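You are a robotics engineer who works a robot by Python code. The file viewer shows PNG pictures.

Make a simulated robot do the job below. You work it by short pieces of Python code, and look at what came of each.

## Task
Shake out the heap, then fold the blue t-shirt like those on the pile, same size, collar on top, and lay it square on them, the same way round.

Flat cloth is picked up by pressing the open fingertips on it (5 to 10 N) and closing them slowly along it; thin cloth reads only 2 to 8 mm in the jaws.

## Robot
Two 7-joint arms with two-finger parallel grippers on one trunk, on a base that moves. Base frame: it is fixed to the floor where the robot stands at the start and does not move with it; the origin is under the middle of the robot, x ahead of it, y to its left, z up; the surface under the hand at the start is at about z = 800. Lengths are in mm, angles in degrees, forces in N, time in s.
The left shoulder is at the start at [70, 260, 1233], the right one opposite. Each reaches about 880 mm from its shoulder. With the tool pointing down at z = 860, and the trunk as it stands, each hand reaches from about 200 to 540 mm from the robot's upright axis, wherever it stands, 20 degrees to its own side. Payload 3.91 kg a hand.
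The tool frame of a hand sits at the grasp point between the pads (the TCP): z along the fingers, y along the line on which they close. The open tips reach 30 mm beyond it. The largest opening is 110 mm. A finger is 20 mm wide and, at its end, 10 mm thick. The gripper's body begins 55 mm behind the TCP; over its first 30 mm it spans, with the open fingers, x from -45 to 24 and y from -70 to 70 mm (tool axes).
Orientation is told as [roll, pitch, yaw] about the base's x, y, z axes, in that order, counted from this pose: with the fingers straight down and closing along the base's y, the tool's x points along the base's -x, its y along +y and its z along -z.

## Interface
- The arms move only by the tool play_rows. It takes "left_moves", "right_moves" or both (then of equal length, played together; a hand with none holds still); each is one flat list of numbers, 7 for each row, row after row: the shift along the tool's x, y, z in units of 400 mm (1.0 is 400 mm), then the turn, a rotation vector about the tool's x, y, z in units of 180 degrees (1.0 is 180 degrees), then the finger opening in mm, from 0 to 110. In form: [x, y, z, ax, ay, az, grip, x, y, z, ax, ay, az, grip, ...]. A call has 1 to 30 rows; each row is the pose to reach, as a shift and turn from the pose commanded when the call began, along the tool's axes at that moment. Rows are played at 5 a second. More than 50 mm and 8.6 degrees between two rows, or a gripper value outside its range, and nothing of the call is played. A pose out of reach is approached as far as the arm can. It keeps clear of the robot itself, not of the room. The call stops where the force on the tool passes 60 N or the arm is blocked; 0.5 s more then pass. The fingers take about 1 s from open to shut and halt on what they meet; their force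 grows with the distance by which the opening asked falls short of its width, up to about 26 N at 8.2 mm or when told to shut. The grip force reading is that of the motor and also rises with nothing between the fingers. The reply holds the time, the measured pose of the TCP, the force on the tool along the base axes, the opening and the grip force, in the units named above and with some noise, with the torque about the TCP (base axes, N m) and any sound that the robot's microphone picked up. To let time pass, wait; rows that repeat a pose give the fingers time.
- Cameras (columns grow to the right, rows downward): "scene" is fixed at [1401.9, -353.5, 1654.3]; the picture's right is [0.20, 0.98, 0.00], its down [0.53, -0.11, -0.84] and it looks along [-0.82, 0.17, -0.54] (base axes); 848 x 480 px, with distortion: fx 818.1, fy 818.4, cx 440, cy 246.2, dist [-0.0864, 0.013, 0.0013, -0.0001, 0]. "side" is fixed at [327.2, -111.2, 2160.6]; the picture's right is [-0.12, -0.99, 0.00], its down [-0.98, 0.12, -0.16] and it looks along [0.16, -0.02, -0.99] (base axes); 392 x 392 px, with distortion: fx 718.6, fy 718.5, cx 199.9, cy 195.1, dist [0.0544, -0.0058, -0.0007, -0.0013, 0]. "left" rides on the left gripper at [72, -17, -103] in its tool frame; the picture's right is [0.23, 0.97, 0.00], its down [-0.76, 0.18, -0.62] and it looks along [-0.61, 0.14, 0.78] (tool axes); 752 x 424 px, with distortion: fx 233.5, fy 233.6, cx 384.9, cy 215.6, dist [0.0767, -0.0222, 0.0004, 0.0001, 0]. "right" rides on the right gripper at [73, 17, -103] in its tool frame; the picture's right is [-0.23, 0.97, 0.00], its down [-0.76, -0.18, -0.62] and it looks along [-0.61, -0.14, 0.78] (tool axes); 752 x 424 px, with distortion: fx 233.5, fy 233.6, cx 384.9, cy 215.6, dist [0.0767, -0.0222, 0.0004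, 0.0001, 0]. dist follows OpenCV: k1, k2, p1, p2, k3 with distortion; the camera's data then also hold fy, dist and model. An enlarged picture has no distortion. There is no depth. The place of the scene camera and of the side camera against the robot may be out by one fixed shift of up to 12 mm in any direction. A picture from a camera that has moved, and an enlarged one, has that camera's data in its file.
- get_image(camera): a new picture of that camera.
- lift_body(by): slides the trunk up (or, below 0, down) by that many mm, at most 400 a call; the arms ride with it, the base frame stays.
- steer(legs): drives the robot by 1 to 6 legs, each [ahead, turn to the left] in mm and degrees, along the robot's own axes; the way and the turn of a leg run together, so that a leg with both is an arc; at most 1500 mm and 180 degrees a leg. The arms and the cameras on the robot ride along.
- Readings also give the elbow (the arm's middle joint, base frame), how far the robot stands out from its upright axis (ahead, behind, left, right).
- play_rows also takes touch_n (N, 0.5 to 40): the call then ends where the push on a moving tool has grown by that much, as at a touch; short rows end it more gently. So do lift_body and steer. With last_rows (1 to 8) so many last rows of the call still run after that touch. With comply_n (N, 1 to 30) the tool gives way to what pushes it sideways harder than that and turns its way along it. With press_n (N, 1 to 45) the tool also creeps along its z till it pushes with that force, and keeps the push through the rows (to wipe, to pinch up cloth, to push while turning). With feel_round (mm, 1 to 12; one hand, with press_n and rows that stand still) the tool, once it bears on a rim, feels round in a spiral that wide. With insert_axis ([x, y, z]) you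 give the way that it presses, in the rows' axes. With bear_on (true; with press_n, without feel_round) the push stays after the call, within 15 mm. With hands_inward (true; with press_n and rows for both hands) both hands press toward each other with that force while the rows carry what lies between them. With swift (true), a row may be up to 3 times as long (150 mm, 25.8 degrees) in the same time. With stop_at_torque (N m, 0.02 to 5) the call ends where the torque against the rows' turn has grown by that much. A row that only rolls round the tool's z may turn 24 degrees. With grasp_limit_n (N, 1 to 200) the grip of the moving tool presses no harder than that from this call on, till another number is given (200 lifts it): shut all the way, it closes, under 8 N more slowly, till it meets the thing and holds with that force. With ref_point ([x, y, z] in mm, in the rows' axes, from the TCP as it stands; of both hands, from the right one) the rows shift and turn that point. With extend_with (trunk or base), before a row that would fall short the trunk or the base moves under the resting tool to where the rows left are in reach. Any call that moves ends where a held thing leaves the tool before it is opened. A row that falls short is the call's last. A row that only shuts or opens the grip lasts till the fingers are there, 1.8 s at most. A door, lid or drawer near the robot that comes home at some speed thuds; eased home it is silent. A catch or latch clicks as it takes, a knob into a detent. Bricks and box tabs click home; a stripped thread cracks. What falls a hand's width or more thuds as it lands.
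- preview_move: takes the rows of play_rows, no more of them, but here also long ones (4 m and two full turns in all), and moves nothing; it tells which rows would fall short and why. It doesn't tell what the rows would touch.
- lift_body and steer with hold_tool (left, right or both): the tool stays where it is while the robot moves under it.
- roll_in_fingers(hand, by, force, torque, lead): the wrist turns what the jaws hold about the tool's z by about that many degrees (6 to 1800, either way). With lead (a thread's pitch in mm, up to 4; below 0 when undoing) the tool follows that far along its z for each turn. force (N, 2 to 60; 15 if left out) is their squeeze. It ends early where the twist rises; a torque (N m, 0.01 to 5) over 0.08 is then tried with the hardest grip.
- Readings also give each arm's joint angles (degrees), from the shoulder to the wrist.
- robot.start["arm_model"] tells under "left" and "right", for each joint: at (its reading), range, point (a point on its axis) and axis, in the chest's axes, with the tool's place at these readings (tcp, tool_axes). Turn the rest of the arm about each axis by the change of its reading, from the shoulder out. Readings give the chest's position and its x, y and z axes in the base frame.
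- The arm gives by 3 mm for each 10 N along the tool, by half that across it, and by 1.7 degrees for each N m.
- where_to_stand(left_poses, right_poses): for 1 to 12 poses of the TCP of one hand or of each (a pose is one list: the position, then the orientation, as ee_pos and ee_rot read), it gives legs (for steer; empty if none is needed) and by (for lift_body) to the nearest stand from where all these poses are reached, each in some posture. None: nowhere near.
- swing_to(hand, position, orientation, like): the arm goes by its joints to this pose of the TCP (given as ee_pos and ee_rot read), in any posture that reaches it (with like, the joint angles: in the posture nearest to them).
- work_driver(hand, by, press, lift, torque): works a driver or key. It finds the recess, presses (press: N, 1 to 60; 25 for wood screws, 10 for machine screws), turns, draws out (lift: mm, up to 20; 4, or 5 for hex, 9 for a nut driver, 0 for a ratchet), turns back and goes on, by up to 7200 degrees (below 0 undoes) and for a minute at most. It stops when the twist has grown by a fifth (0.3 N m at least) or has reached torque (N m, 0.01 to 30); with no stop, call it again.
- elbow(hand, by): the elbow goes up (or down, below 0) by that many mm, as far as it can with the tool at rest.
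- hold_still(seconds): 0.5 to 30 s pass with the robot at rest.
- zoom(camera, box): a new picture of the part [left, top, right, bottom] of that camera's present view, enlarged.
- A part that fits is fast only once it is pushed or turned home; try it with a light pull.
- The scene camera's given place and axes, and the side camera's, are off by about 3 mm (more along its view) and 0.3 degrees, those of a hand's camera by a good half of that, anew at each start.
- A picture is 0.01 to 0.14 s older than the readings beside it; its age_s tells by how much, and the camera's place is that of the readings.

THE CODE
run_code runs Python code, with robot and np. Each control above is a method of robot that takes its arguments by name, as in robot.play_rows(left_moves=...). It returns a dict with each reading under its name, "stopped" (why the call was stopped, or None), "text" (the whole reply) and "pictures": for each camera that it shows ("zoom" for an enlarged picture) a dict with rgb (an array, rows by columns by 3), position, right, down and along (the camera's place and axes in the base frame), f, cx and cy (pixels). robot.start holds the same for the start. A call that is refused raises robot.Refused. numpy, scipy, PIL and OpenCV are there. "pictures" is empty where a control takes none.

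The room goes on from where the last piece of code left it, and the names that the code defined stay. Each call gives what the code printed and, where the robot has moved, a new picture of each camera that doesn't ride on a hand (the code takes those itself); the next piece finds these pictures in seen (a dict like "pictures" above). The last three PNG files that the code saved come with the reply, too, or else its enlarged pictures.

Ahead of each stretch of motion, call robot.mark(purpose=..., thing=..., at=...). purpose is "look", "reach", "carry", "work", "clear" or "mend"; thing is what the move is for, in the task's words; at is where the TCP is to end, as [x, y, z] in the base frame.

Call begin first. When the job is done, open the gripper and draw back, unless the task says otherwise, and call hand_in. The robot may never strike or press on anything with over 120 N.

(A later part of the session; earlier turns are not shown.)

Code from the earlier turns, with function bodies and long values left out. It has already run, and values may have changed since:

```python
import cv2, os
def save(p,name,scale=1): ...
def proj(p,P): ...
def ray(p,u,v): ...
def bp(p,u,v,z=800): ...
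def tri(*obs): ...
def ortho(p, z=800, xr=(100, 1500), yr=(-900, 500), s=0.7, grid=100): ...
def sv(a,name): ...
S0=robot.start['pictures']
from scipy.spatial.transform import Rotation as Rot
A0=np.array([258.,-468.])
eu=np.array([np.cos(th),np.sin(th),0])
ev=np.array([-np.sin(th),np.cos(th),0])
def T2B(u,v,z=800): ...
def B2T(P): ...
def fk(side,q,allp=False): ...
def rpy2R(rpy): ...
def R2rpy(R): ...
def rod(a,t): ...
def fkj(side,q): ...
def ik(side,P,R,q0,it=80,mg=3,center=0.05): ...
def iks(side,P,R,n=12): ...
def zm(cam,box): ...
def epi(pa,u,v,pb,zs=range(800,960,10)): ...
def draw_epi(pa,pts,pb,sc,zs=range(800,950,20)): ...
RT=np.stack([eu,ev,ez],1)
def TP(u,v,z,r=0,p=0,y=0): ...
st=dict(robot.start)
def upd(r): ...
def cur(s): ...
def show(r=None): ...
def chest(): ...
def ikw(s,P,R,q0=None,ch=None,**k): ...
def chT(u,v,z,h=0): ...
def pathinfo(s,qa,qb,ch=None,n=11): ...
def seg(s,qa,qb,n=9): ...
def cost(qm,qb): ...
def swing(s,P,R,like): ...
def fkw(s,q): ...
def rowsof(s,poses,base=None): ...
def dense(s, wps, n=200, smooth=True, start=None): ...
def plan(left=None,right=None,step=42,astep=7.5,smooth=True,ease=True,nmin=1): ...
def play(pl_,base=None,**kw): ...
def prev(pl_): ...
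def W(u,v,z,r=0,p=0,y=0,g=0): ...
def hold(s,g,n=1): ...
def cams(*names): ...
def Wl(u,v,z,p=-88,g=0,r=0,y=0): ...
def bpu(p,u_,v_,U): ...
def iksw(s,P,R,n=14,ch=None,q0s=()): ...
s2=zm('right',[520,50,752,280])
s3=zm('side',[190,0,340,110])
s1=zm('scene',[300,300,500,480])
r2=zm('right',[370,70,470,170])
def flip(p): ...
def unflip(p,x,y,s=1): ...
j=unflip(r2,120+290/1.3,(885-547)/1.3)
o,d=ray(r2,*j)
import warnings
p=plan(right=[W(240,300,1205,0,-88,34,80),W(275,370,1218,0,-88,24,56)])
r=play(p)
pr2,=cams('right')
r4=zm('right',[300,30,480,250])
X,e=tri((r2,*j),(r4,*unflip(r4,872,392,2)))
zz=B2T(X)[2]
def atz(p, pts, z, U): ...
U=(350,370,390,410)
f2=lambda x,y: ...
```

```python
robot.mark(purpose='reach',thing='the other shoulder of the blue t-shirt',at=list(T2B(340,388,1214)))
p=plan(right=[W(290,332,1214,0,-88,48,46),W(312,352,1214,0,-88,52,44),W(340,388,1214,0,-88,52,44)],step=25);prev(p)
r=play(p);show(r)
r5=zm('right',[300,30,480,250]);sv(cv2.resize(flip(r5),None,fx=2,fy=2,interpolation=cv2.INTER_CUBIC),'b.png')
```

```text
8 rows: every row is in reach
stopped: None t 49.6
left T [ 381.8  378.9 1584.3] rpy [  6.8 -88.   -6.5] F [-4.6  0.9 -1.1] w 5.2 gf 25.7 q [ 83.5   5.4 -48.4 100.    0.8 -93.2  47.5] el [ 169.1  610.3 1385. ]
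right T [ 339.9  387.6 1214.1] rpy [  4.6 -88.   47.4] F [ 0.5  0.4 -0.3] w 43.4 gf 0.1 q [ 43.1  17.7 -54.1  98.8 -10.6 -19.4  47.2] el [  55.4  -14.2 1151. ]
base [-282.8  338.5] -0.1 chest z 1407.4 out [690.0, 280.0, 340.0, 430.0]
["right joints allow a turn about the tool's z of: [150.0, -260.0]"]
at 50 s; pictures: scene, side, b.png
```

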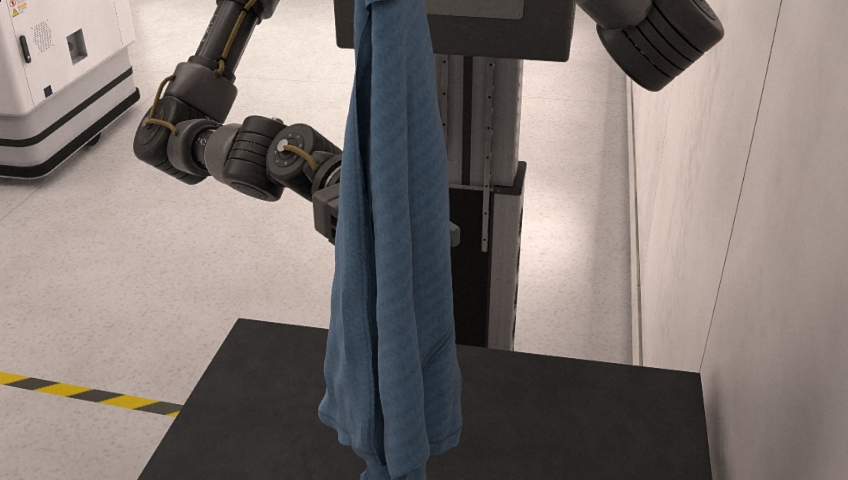

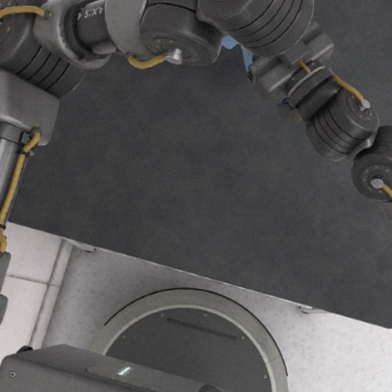

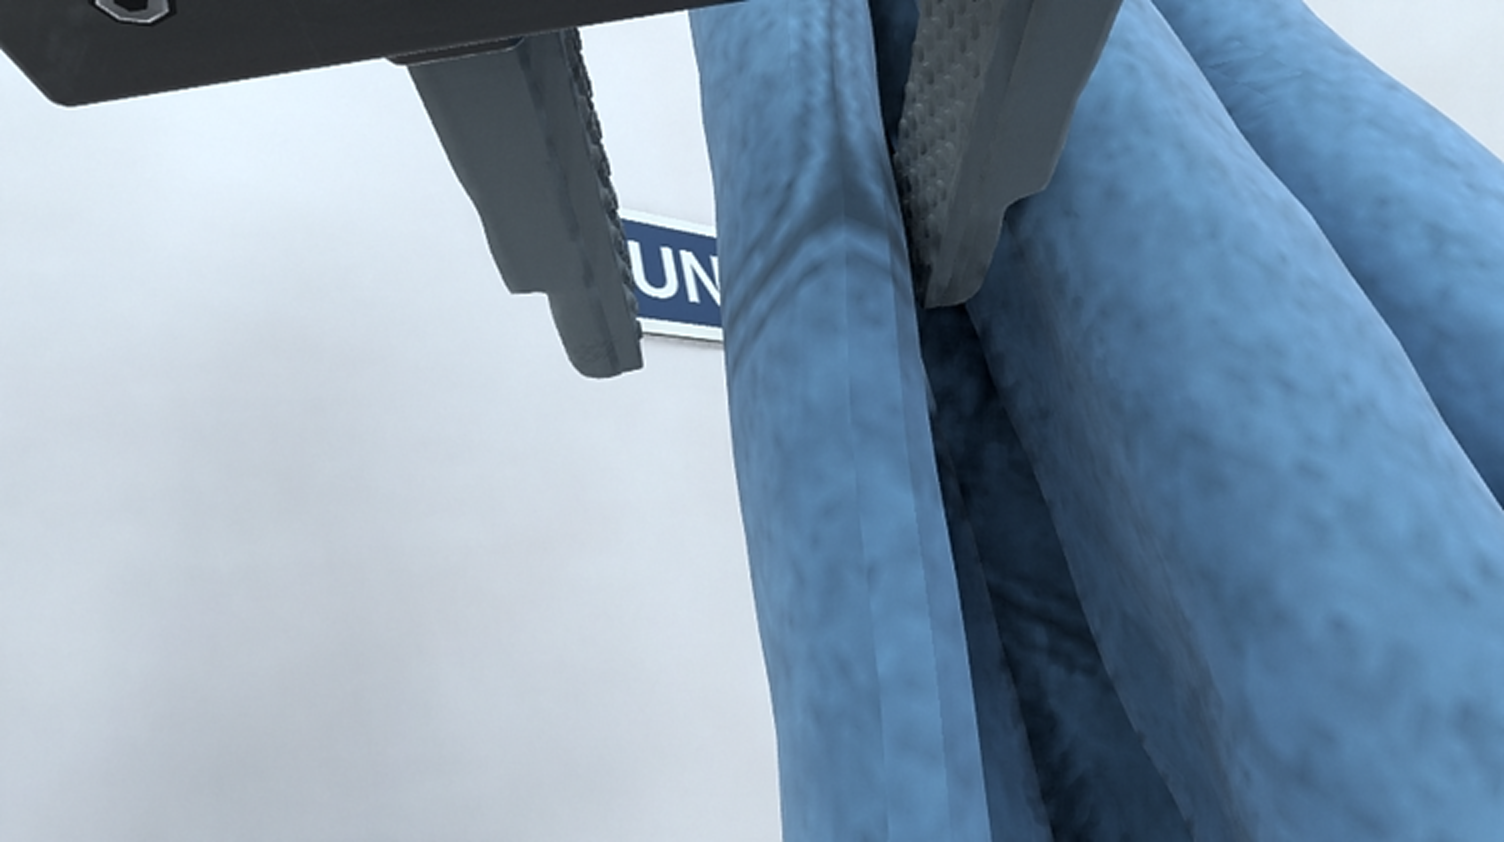

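```python
Xj=bp(r5,*unflip(r5,842,205,2),1210);P,R=cur('right');tj=R.T@(Xj-P);print(B2T(Xj),tj)
dz=float(np.clip(tj[2]+0,0,12));dy=float(np.clip(tj[1]*0.5,-6,6));print(dz,dy)
P2=P+R@np.array([0,dy,dz])
r=play({'right':[(P2,R,36),(P2,R,15),(P2,R,0),(P2,R,0)]});show(r)
r6=zm('right',[300,30,480,250]);sv(cv2.resize(flip(r6),None,fx=2,fy=2,interpolation=cv2.INTER_CUBIC),'b.png')
```

```text
[ 349.8  385.2 1210. ] [ 3.9 -9.4  4.4]
4.396296837134707 -4.677444256721541
stopped: None t 57.8
left T [ 381.9  379.1 1584.3] rpy [  6.8 -88.   -6.4] F [-4.3  0.8 -1.1] w 5.2 gf 25.9 q [ 83.5   5.4 -48.4 100.    0.8 -93.2  47.5] el [ 169.1  610.3 1385. ]
right T [ 346.8  388.5 1214.1] rpy [  5.7 -87.9  46.3] F [0.7 0.6 0.5] w 2.6 gf 26.0 q [ 43.7  17.3 -54.   97.3 -10.9 -18.6  47.3] el [  59.7  -11.4 1152.9]
base [-282.8  338.5] -0.1 chest z 1407.4 out [690.0, 280.0, 340.0, 420.0]
["right joints allow a turn about the tool's z of: [150.0, -260.0]"]
at 58 s; pictures: scene, side, b.png
```

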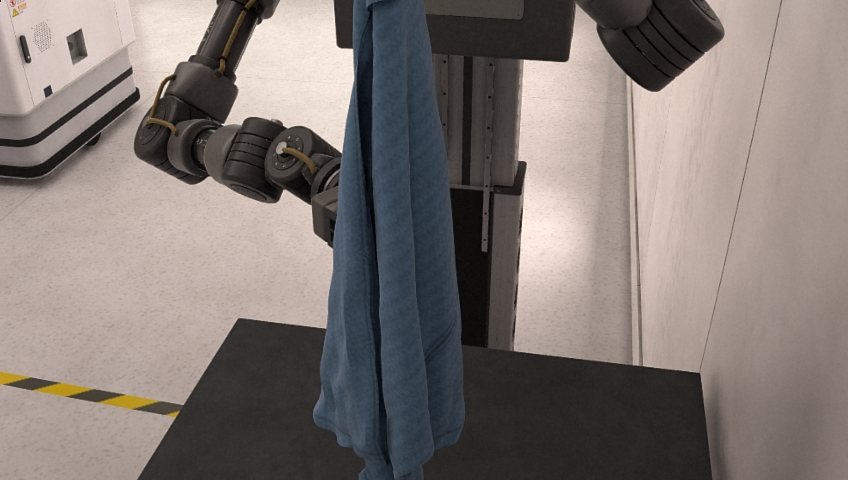

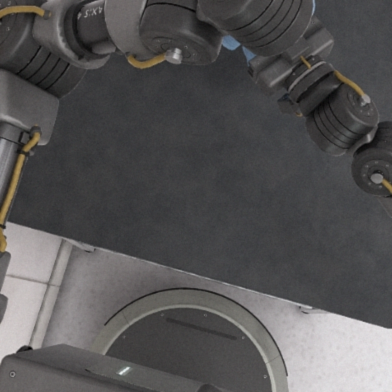

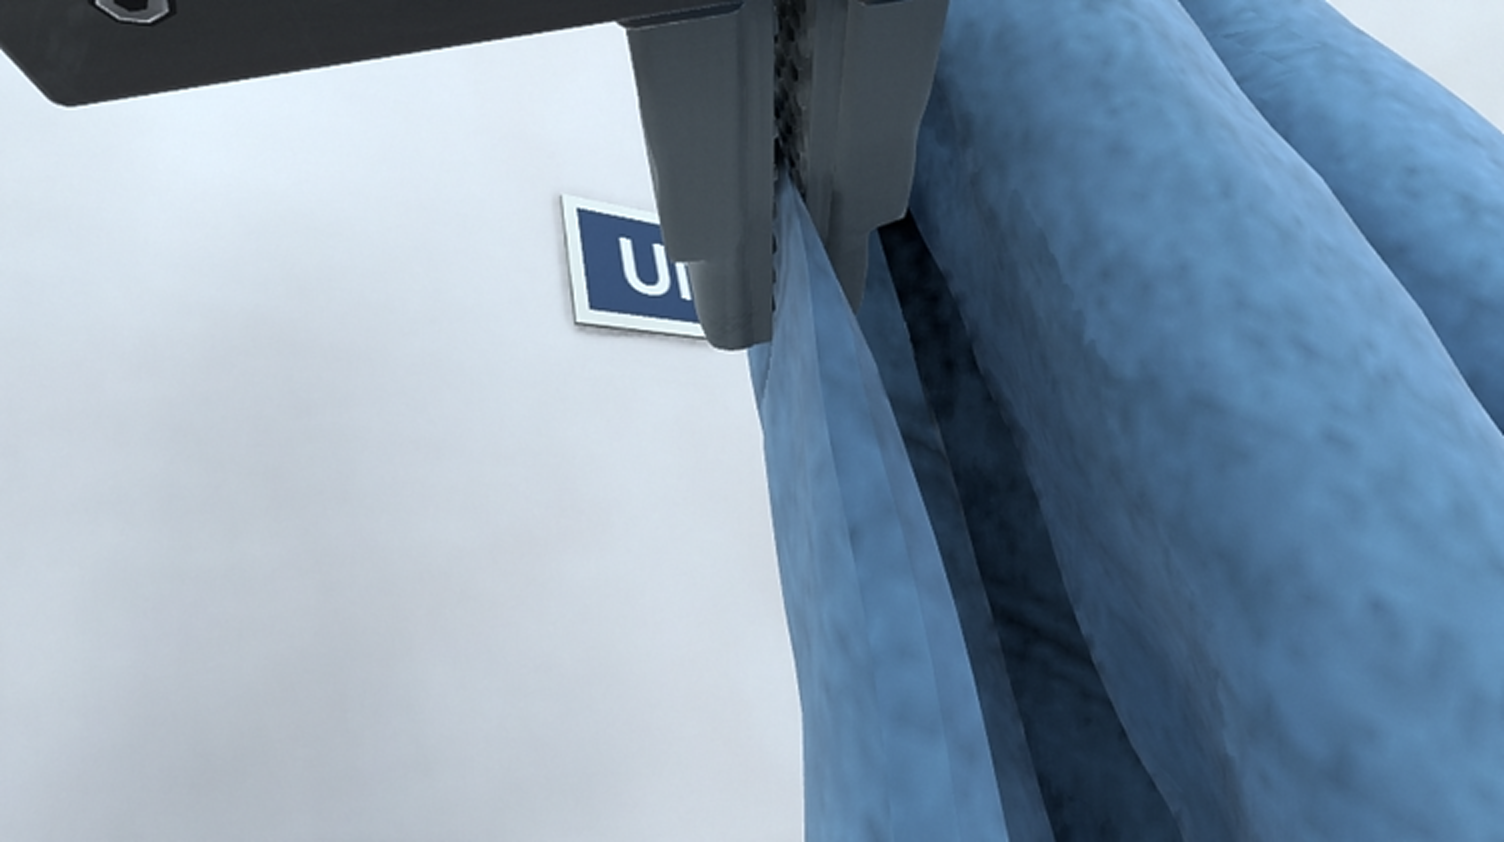

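```python
def Wr(u,v,z,p=-88,y=0,phi=0,g=0):
    P,R=TP(u,v,z,0,p,y);return (P,R@Rot.from_euler('z',phi,degrees=True).as_matrix(),g)
robot.mark(purpose='work',thing='the blue t-shirt: spread it by its shoulders',at=list(T2B(385,160,1450)))
pL=[Wr(382,410,1560),Wr(385,470,1510),Wr(385,505,1450)]
pR=[Wr(305,330,1240,-88,40,-20),Wr(330,210,1350,-88,20,-55),Wr(385,165,1450,-85,5,-90)]
p=plan(left=pL,right=pR,step=38);prev(p)
print([round(np.linalg.norm(a[0]+20*a[1][:,2]-b[0]-20*b[1][:,2])) for a,b in zip(p['left'],p['right'])])
r=play(p);show(r)
a,b=cams('left','right');sv(np.vstack([flip(a),flip(b)]),'lr.png')
```

```text
15 rows: every row is in reach
[368, 358, 346, 334, 321, 309, 303, 302, 304, 307, 313, 319, 326, 334, 338]
stopped: stopped in row 15 (left hand): the arm was blocked (forearm on something outside); the commanded pose is now the measured one t 61.6
left T [ 386.9  478.1 1463.7] rpy [ -2.  -87.7   1.2] F [-3.9  0.3 -1.2] w 5.2 gf 25.8 q [ 64.7  24.1 -45.6 116.1   3.  -82.6  48.2] el [ 119.9  731.7 1276. ]
right T [ 368.1  156.5 1424.1] rpy [-85.2  -9.6  98.1] F [ 0.5 -0.1 -0.6] w 2.6 gf 26.1 q [ 76.2  32.8 -50.  119.7 -62.6 -70.   37.6] el [ 116.2 -108.3 1348. ]
base [-282.9  338.5] -0.2 chest z 1408.1 out [700.0, 280.0, 460.0, 540.0]
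["left joints allow a turn about the tool's z of: [300.0, -190.0]", "right joints allow a turn about the tool's z of: [310.0, -250.0]", 'the left forearm leant on something, up to 65 N', 'hardest press of base, trunk or arm so far: 63 N', 'stops so far: 1', 'stopped in row 15 (left hand): the arm was blocked (forearm on something outside); the commanded pose is now the measured one']
at 63 s; hardest press of base, trunk or arm so far: 63 N; pictures: scene, side, lr.png
```

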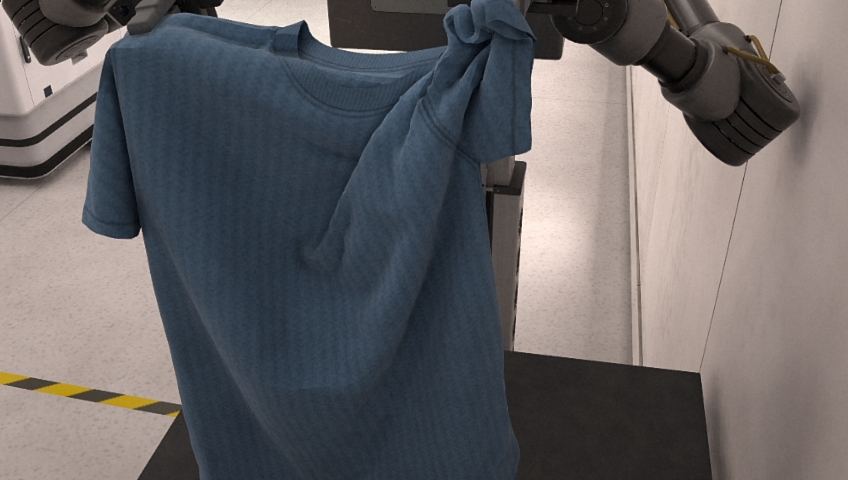

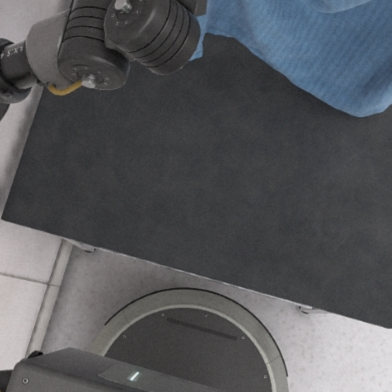

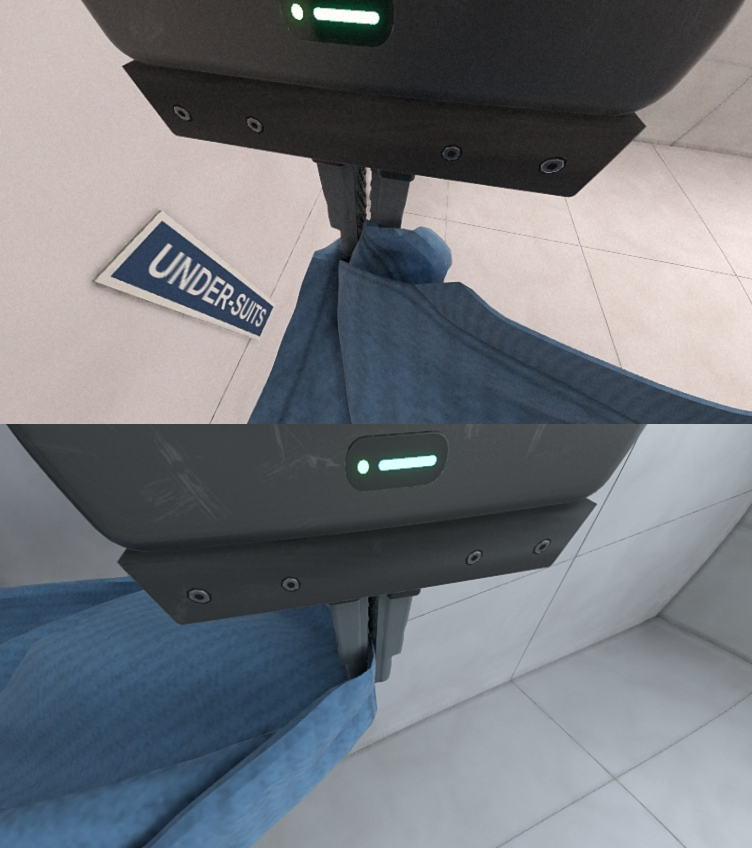

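```python
robot.mark(purpose='mend',thing='left elbow off the wall',at=[float(a) for a in st['left_ee_pos']])
r=upd(robot.elbow(hand='left',by=-70));show(r)
s1=zm('scene',[230,0,560,190]);save(s1,'a.png',1.5)
```

```text
stopped: None t 63.5
left T [ 383.1  469.4 1462.9] rpy [ -8.  -87.6   6.5] F [-5.   0.9 -0.3] w 5.2 gf 26.1 q [ 66.   23.8 -48.  115.9   3.5 -83.1  49.6] el [ 124.9  727.2 1282. ]
right T [ 364.3  155.1 1425. ] rpy [-85.3  -9.6  98. ] F [ 0.5  0.5 -0.6] w 2.6 gf 26.3 q [ 75.7  33.7 -49.9 120.1 -61.1 -69.5  36.5] el [ 112.1 -114.2 1347. ]
base [-282.6  338.5] -0.3 chest z 1408.4 out [690.0, 280.0, 460.0, 540.0]
['left hand out of reach, approached as far as the arm can: row 1', 'the left forearm leant on something, up to 65 N', 'hardest press of base, trunk or arm so far: 63 N', 'stops so far: 1']
at 64 s; hardest press of base, trunk or arm so far: 63 N; pictures: scene, side, a.png
```

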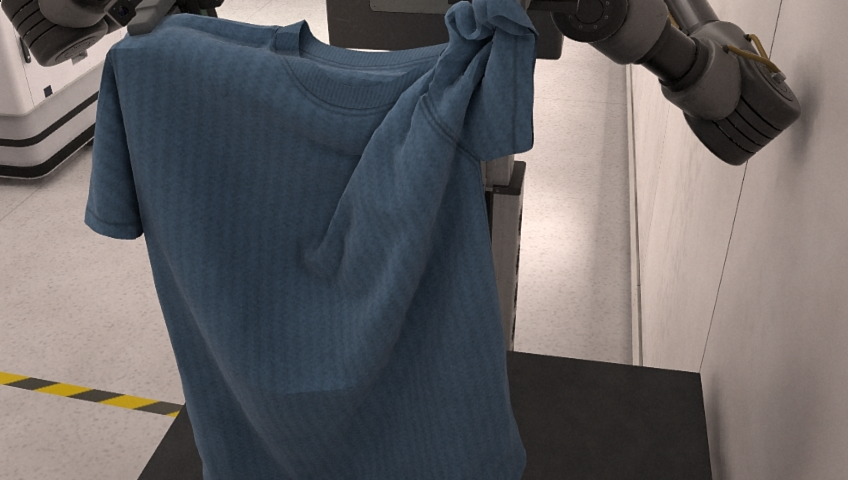

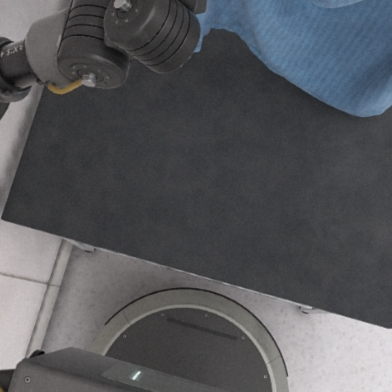

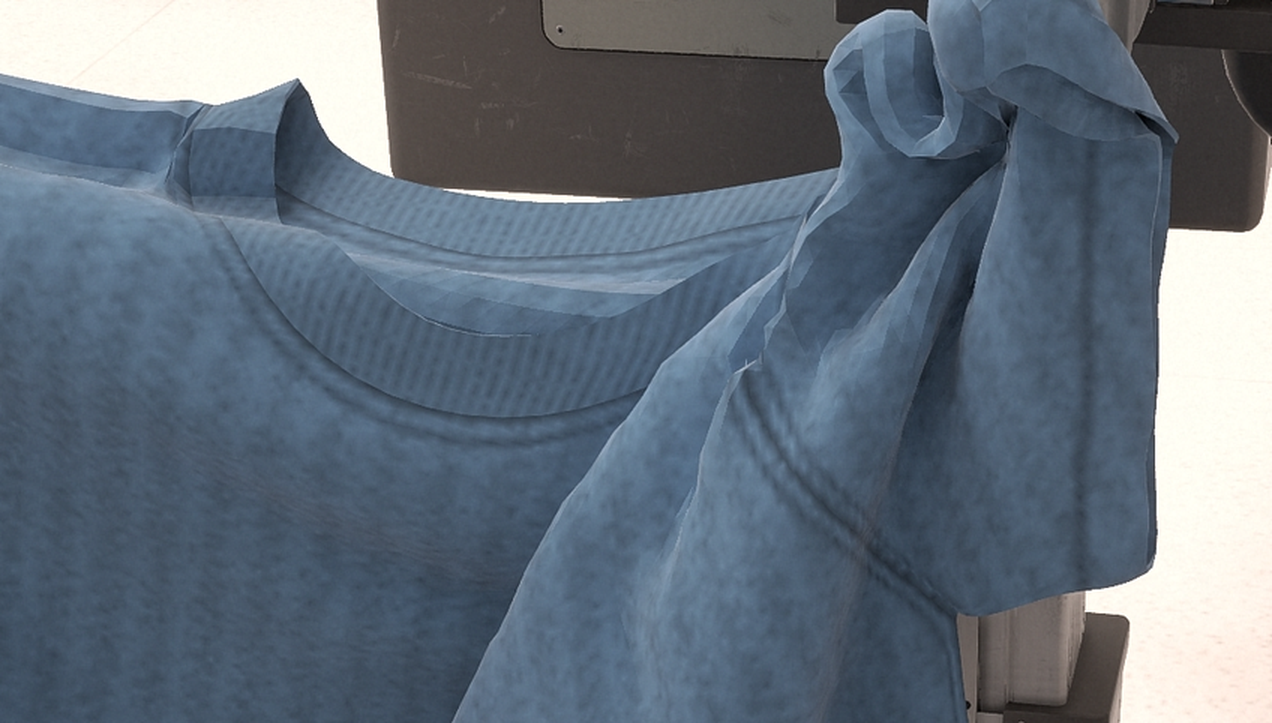

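```python
robot.mark(purpose='mend',thing='blue t-shirt and left arm away from the wall',at=list(T2B(540,415,1490)))
p=plan(left=[Wr(410,425,1470),Wr(540,415,1490)],right=[Wr(400,110,1445,-85,5,-90),Wr(540,85,1480,-85,5,-90)],step=30);prev(p)
r=play({s:v[:3] for s,v in p.items()});show(r)
if r['stopped'] is None and B2T(st['left_elbow'])[1]<720:
    r=play({s:v[3:] for s,v in p.items()});show(r)
```

```text
9 rows: every row is in reach
stopped: stopped in row 2 (left hand): the arm was blocked (forearm on something outside); the commanded pose is now the measured one t 64.8
left T [ 384.9  463.2 1460.3] rpy [-14.7 -87.4  12.9] F [-4.2  1.   0.3] w 5.2 gf 26.6 q [ 67.1  23.6 -50.3 115.1   4.  -82.9  51.2] el [ 127.9  725.2 1288. ]
right T [ 367.2  151.8 1426.7] rpy [-85.5  -8.6  97.7] F [ 0.5  0.4 -0.3] w 2.6 gf 25.2 q [ 75.4  34.8 -50.2 119.7 -57.7 -69.   32.7] el [ 108.5 -121.1 1346. ]
base [-282.6  338.5] -0.3 chest z 1408.3 out [690.0, 280.0, 460.0, 550.0]
["left joints allow a turn about the tool's z of: [300.0, -190.0]", "right joints allow a turn about the tool's z of: [310.0, -250.0]", 'the left forearm leant on something, up to 66 N', 'hardest press of base, trunk or arm so far: 63 N', 'stops so far: 2', 'stopped in row 2 (left hand): the arm was blocked (forearm on something outside); the commanded pose is now the measured one']
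at 65 s; hardest press of base, trunk or arm so far: 63 N; pictures: scene, side
```

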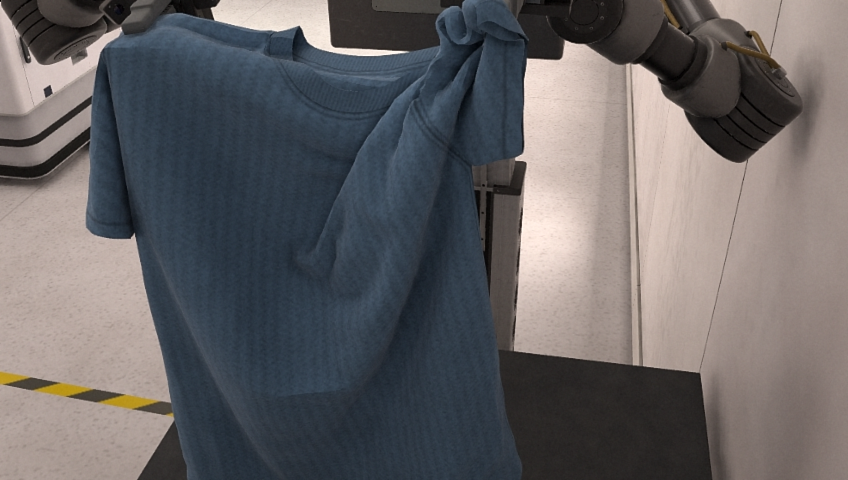

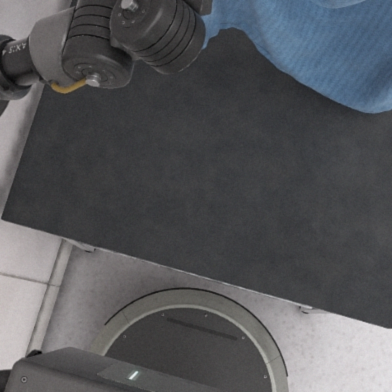

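```python
print('cart',B2T(bp(S0['scene'],100,145,0)),B2T(bp(S0['scene'],138,105,0)),B2T(bp(S0['scene'],0,185,0)))
robot.mark(purpose='mend',thing='robot away from the wall, with the blue t-shirt',at=list(T2B(390,290,1460)))
r=upd(robot.steer(legs=[[0,-85],[205,0],[0,89]]));show(r)
```

```text
cart [-2088.3 -1662.6     0. ] [-2561.5 -1716.4    -0. ] [-1650.  -1898.4     0. ]
stopped: stopped in leg 1: the robot was blocked (left forearm on something outside, left, 1.30 m up); the commanded pose is now the measured one t 67.0
left T [ 389.6  458.3 1457. ] rpy [-19.1 -87.2  16.2] F [-4.5  0.7 -0.4] w 5.2 gf 26.1 q [ 67.3  23.9 -50.6 115.1   4.1 -83.1  51.4] el [ 135.9  718.7 1288. ]
right T [ 364.9  145.6 1426.4] rpy [-85.4  -8.2  96.5] F [ 0.5  0.3 -0.6] w 2.6 gf 26.6 q [ 75.5  34.7 -50.1 119.7 -58.1 -69.   32.9] el [  98.5 -128.4 1346. ]
base [-277.7  339.8] -1.3 chest z 1407.3 out [700.0, 280.0, 460.0, 540.0]
['the left forearm leant on something, up to 41 N', 'hardest press of base, trunk or arm so far: 63 N', 'stops so far: 3', 'stopped in leg 1: the robot was blocked (left forearm on something outside, left, 1.30 m up); the commanded pose is now the measured one']
at 67 s; hardest press of base, trunk or arm so far: 63 N; pictures: scene, side
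```

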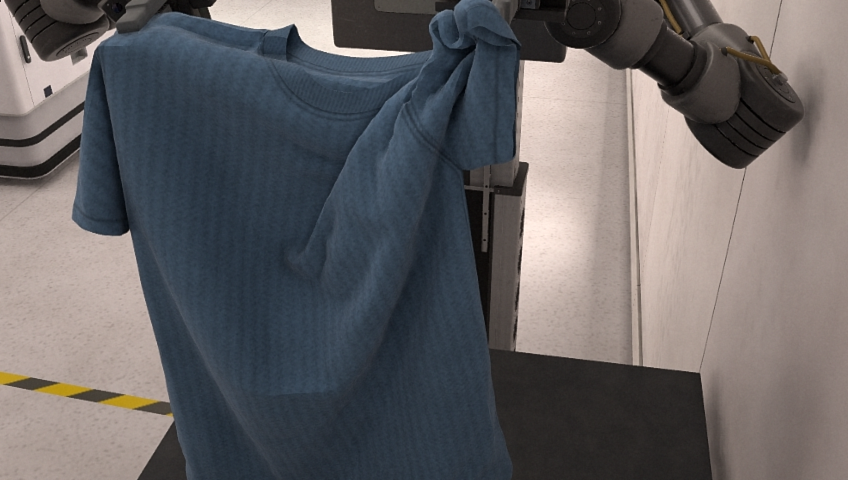

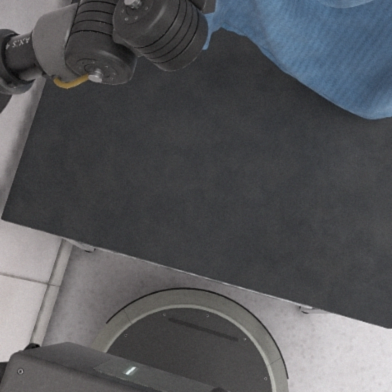

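```python
r=upd(robot.hold_still(seconds=0.5));show(r)
s1=zm('scene',[660,30,848,190]);save(s1,'a.png',1.3)
s2=zm('side',[0,0,130,130]);save(s2,'b.png',2)
```

```text
stopped: None t 68.2
left T [ 389.5  458.4 1457.4] rpy [-19.4 -87.2  16.6] F [-4.9  0.7 -0.5] w 5.2 gf 26.2 q [ 67.3  23.9 -50.6 115.1   4.1 -83.1  51.4] el [ 136.3  717.8 1289. ]
right T [ 365.   145.8 1426.8] rpy [-85.4  -8.2  96.5] F [ 0.5  0.4 -0.5] w 2.6 gf 26.5 q [ 75.5  34.7 -50.1 119.7 -58.1 -69.   32.9] el [  98.5 -128.4 1346. ]
base [-277.7  339.9] -1.3 chest z 1407.6 out [700.0, 280.0, 460.0, 540.0]
['the left forearm leant on something, up to 11 N', 'hardest press of base, trunk or arm so far: 63 N', 'stops so far: 3']
at 68 s; hardest press of base, trunk or arm so far: 63 N; pictures: scene, side, a.png, b.png
```

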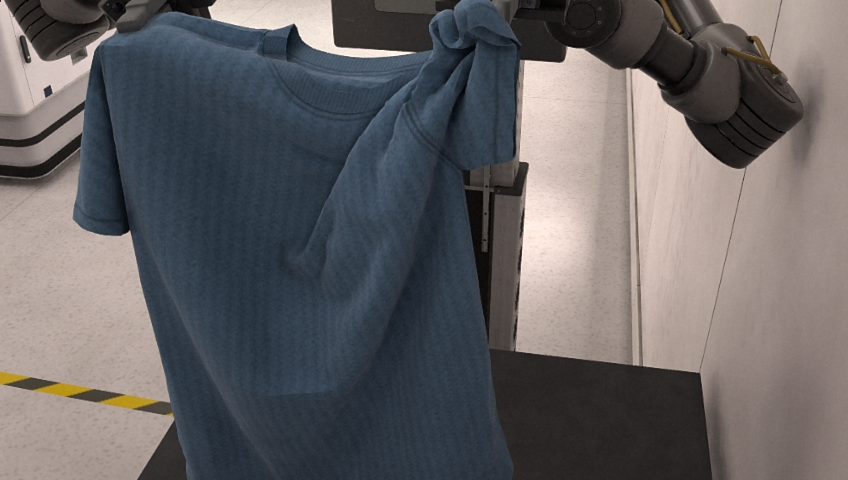

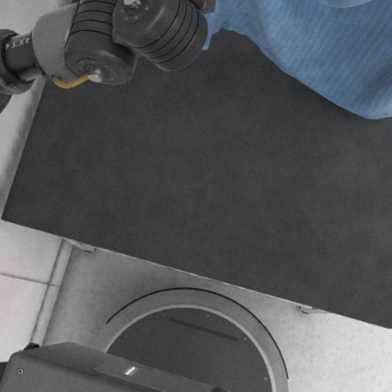

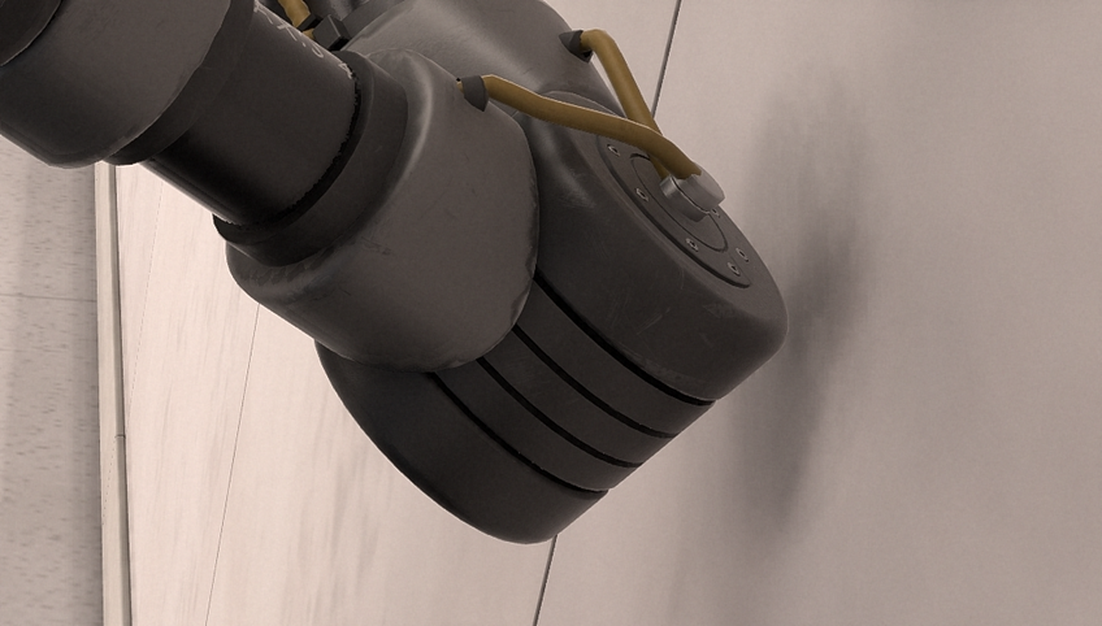

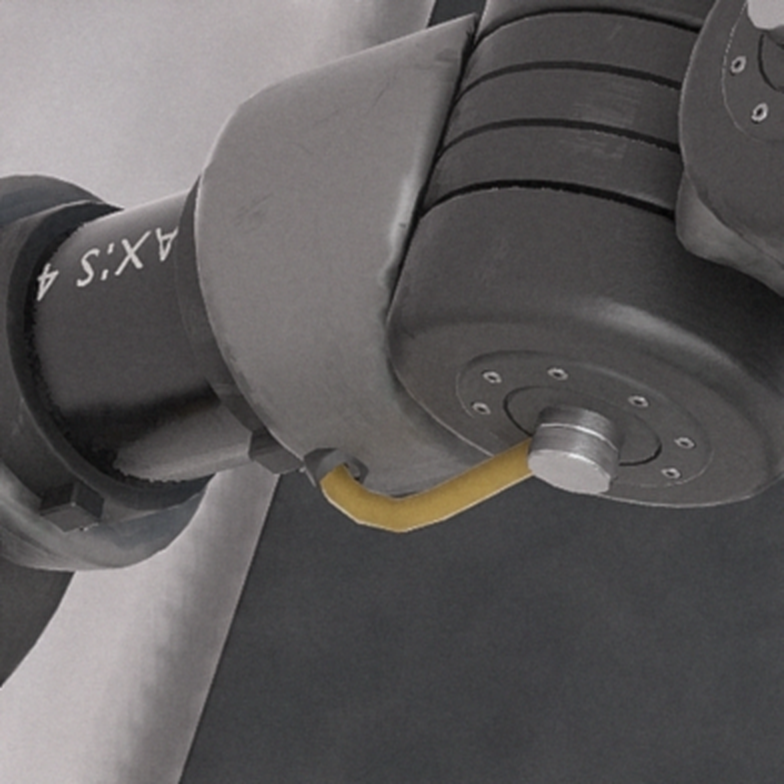

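```python
r=upd(robot.steer(legs=[[0,-85],[205,0],[0,89]]));show(r)
```

```text
stopped: None t 77.4
left T [ 397.4  290.1 1457.7] rpy [-19.2 -87.1  19.7] F [-4.7  0.6 -0.3] w 4.4 gf 26.0 q [ 67.4  23.7 -50.5 114.9   4.1 -83.4  51.2] el [ 130.3  533.  1289. ]
right T [ 389.5  -23.8 1426.3] rpy [-85.4  -8.1  99.6] F [ 0.6  0.5 -0.5] w 2.6 gf 26.0 q [ 75.3  34.8 -50.2 119.7 -57.1 -69.   32.1] el [ 137.2 -314.5 1345. ]
base [-261.9  130.7] 1.5 chest z 1407.6 out [700.0, 280.0, 470.0, 540.0]
['the left forearm leant on something, up to 12 N', 'hardest press of base, trunk or arm so far: 63 N', 'stops so far: 3']
at 77 s; hardest press of base, trunk or arm so far: 63 N; pictures: scene, side
```

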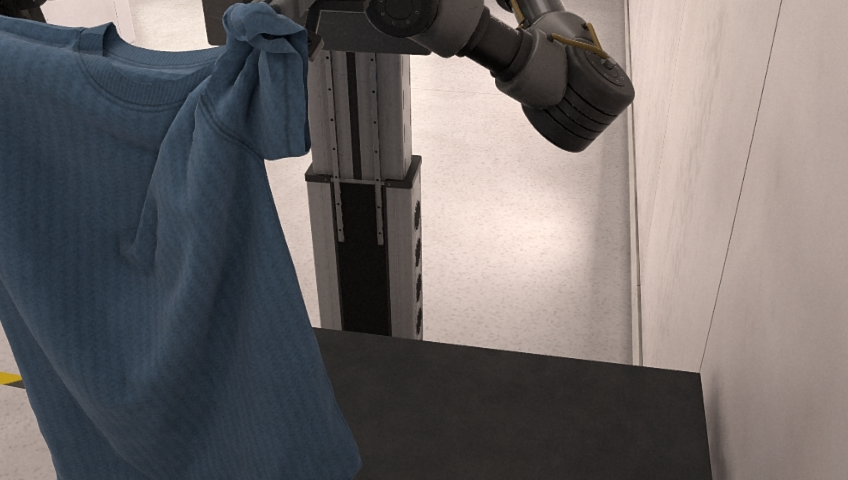

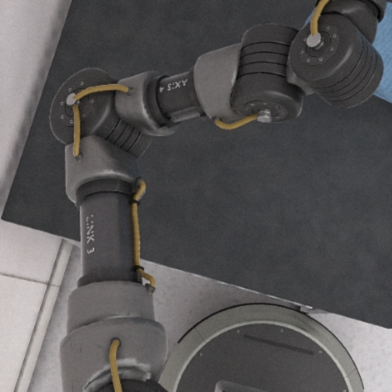

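```python
def two(u,z,p,vl=452,vr=118,gl=0,gr=0): return Wr(u,vl,z+10,p,5,0,gl),Wr(u,vr,z,p,10,-90,gr)
robot.mark(purpose='work',thing='the blue t-shirt: shake out by both shoulders',at=list(T2B(540,285,1540)))
a,b=two(530,1540,-88)
p=plan(left=[a],right=[b],step=40);prev(p)
r=play(p);show(r)
seq=[(520,1600,-92),(520,1600,-92),(560,1490,-80),(560,1490,-80),(515,1610,-95),(515,1610,-95),(560,1490,-80),(560,1490,-80),(515,1610,-95),(515,1610,-95),(550,1520,-85),(560,1500,-85),(560,1500,-85)]
p={'left':[two(*s)[0] for s in seq],'right':[two(*s)[1] for s in seq]};prev(p)
if r['stopped'] is None and B2T(st['left_elbow'])[1]<640:
    r=play(p,swift=True);show(r)
```

```text
7 rows: every row is in reach
stopped: None t 80.2
left T [ 530.   452.9 1550. ] rpy [  0.  -87.9   5. ] F [-4.8 -0.4 -0.5] w 4.4 gf 25.8 q [ 71.7  16.4 -14.8  80.8 -16.  -60.8  33.2] el [ 151.6  501.7 1322. ]
right T [ 530.1  118.7 1540.2] rpy [-88.   -0.1  99.8] F [ 0.5  0.7 -0.7] w 2.6 gf 26.2 q [ 96.   11.1 -68.6  72.6 -25.4 -54.7   1.4] el [ 187.4 -161.4 1459. ]
base [-261.9  130.7] 1.5 chest z 1408.2 out [830.0, 280.0, 430.0, 380.0]
["left joints allow a turn about the tool's z of: [320.0, -240.0]", "right joints allow a turn about the tool's z of: [190.0, -250.0]", 'hardest press of base, trunk or arm so far: 63 N', 'stops so far: 3']
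13 rows: every row is in reach
stopped: None t 83.6
left T [ 546.4  452.9 1517.8] rpy [ -1.5 -85.7   6.7] F [-4.  -0.1  0.4] w 4.4 gf 26.2 q [ 70.5  15.6 -16.4  75.7 -12.9 -57.3  31.2] el [ 150.7  496.  1314. ]
right T [ 545.5  118.6 1508.9] rpy [-85.7   0.1 100.4] F [1.  0.9 0.1] w 2.6 gf 26.8 q [ 94.2  10.2 -70.8  67.6 -23.  -50.1  -0.2] el [ 189.2 -155.3 1446. ]
base [-262.1  130.7] 1.5 chest z 1408.2 out [850.0, 280.0, 420.0, 380.0]
["left joints allow a turn about the tool's z of: [320.0, -240.0]", "right joints allow a turn about the tool's z of: [190.0, -250.0]", 'hardest press of base, trunk or arm so far: 63 N', 'stops so far: 3']
at 84 s; hardest press of base, trunk or arm so far: 63 N; pictures: scene, side
```

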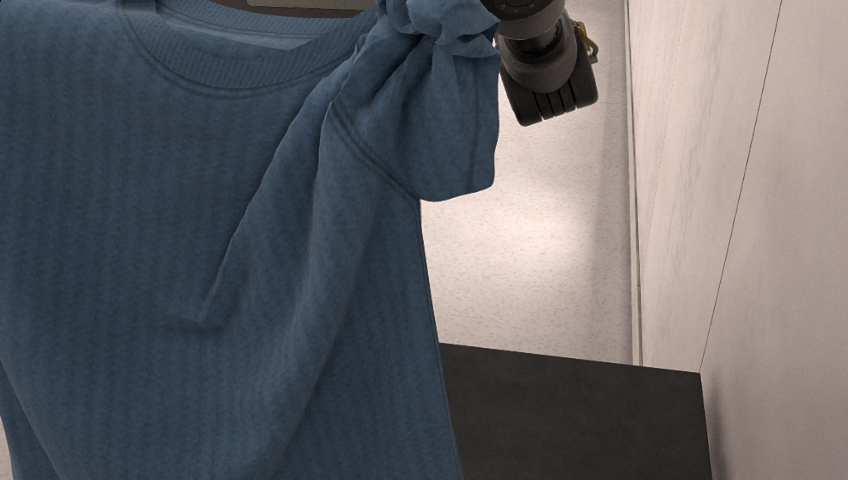

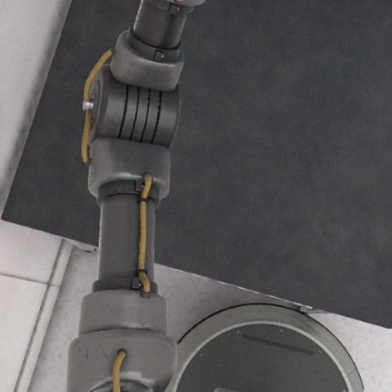

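```python
r=upd(robot.hold_still(seconds=0.5))
robot.mark(purpose='work',thing='the blue t-shirt: spread on the table',at=list(T2B(70,285,860)))
seq=[(600,1470,-86),(590,1410,-82),(450,1190,-62),(330,980,-42),(275,868,-35)]
p=plan(left=[two(*s)[0] for s in seq],right=[two(*s)[1] for s in seq],step=45);prev(p)
for s in('left','right'):
    q,e,pts=ikw(s,*p[s][-1][:2]);print(q,e,B2T(pts[3]))
r=play(p);show(r)
a,b=cams('left','right');sv(np.vstack([flip(a),flip(b)]),'lr.png')
```

```text
18 rows: every row is in reach
[  7.6  22.  -17.2  90.9 -16.4 -57.6  42.3] 0.001184909889620299 [-129.1  528.1 1061. ]
[ 44.2  12.4 -86.7  78.7 -21.4 -60.3   9.5] 0.0035098999789842694 [  78.3 -170.8 1139.9]
stopped: None t 91.5
left T [275.4 452.7 878.2] rpy [ -0.1 -35.    5.2] F [-2.2 -0.5 -0.1] w 4.5 gf 25.7 q [  7.1  20.5 -14.9  90.9 -16.3 -57.9  39.7] el [-131.9  519.5 1057. ]
right T [274.5 117.8 868.2] rpy [-35.    0.2  99.7] F [0.7 0.6 0.3] w 2.6 gf 25.7 q [ 45.7  12.1 -88.7  78.6 -23.1 -60.2  13.2] el [  83.6 -169.  1146. ]
base [-261.9  130.7] 1.5 chest z 1408.2 out [570.0, 280.0, 460.0, 380.0]
["left joints allow a turn about the tool's z of: [310.0, -100.0]", "right joints allow a turn about the tool's z of: [170.0, -250.0]", 'hardest press of base, trunk or arm so far: 63 N', 'stops so far: 3']
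at 92 s; hardest press of base, trunk or arm so far: 63 N; pictures: scene, side, lr.png
```

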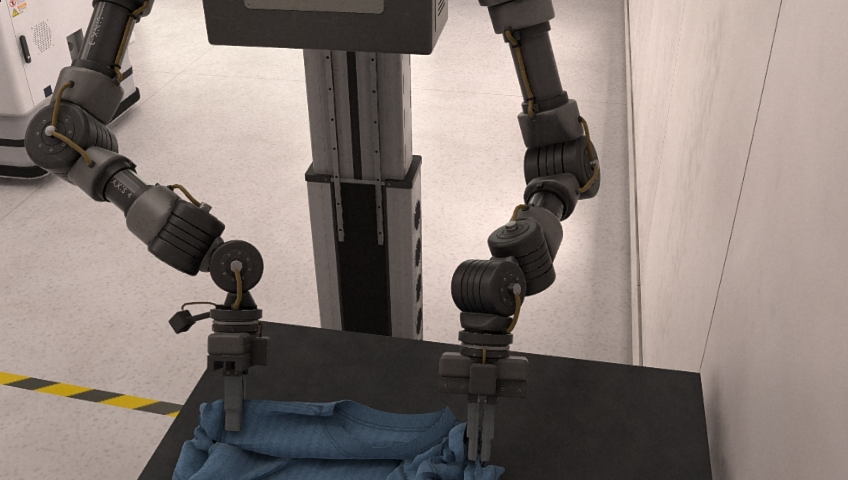

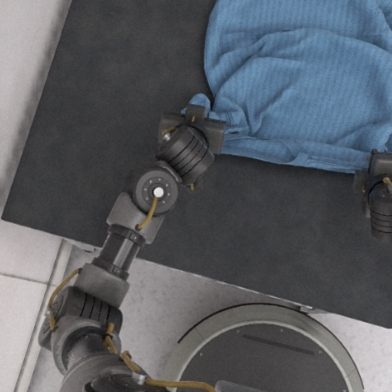

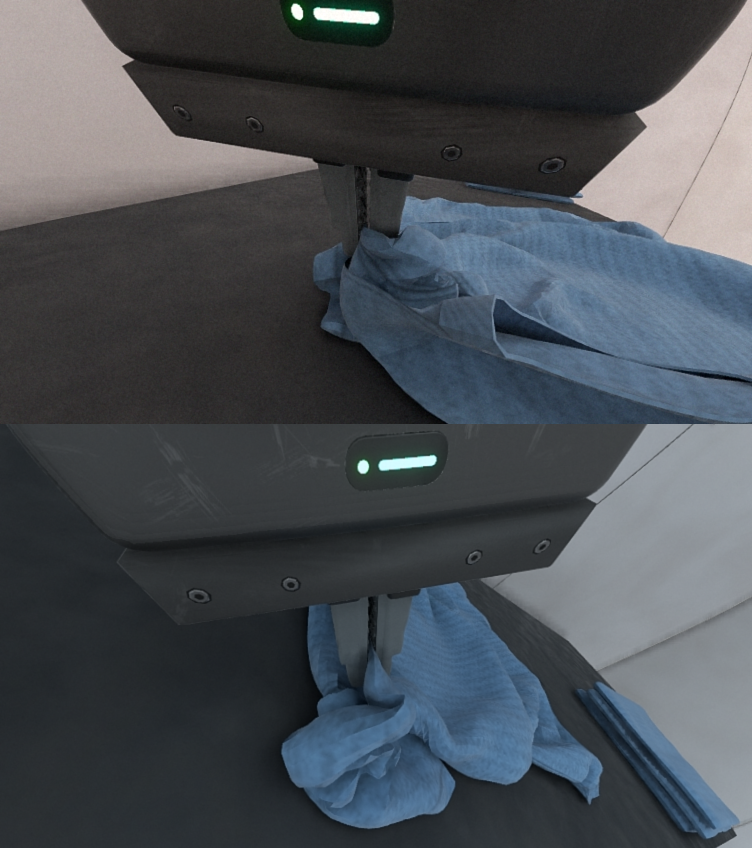

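```python
r=upd(robot.steer(legs=[[-220,0]]));show(r)
def orthoT(p,z=805,ur=(-100,1000),vr=(-150,800),s=1.0,grid=100):
    # picture as seen from the long side: right=+u, up=+v
    H=int((vr[1]-vr[0])*s);Wd=int((ur[1]-ur[0])*s)
    V,U=np.meshgrid(vr[1]-np.arange(H)/s,ur[0]+np.arange(Wd)/s,indexing='ij')
    P=np.array([A0[0],A0[1],z])+U[...,None]*eu+V[...,None]*ev
    uv=np.nan_to_num(proj(p,P),nan=-99).astype(np.float32)
    im=cv2.remap(p['rgb'].astype(np.uint8),uv[...,0],uv[...,1],cv2.INTER_CUBIC)
    return gridT(im,ur,vr,s,grid) if grid else im
def gridT(im,ur,vr,s,grid=100):
    H,Wd=im.shape[:2];im=im.copy();ov=im.copy()
    for v in range(int(np.ceil(vr[0]/grid)*grid),int(vr[1])+1,grid):
        r_=int((vr[1]-v)*s);cv2.line(ov,(0,r_),(Wd,r_),(255,255,0),1)
        for I in(im,ov):cv2.putText(I,str(v),(2,r_-2),0,0.45,(255,80,80),1)
    for u in range(int(np.ceil(ur[0]/grid)*grid),int(ur[1])+1,grid):
        c=int((u-ur[0])*s);cv2.line(ov,(c,0),(c,H),(255,255,0),1)
        for I in(im,ov):cv2.putText(I,str(u),(c+2,12),0,0.45,(255,80,80),1)
    return cv2.addWeighted(im,0.8,ov,0.2,0)
a,b,c=cams('left','right','side');sv(np.vstack([flip(a),flip(b)]),'lr.png')
sv(orthoT(c,ur=(-100,700)),'o.png')
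```

```text
stopped: None t 94.4
left T [ 51.7 447.5 879.1] rpy [ -0.1 -35.1   5.3] F [-1.6 -0.2 -0.5] w 4.5 gf 25.7 q [  7.1  20.5 -15.   90.9 -16.2 -57.9  39.7] el [-354.9  513.3 1057. ]
right T [ 52.2 112.2 869. ] rpy [-35.1   0.2  99.9] F [0.3 0.8 0.1] w 2.6 gf 26.4 q [ 45.7  12.1 -88.7  78.6 -23.2 -60.1  13.2] el [-136.2 -175.  1146. ]
base [-485.   125.3] 1.7 chest z 1408.2 out [570.0, 280.0, 460.0, 380.0]
['hardest press of base, trunk or arm so far: 63 N', 'stops so far: 3']
at 95 s; hardest press of base, trunk or arm so far: 63 N; pictures: scene, side, lr.png, o.png
```

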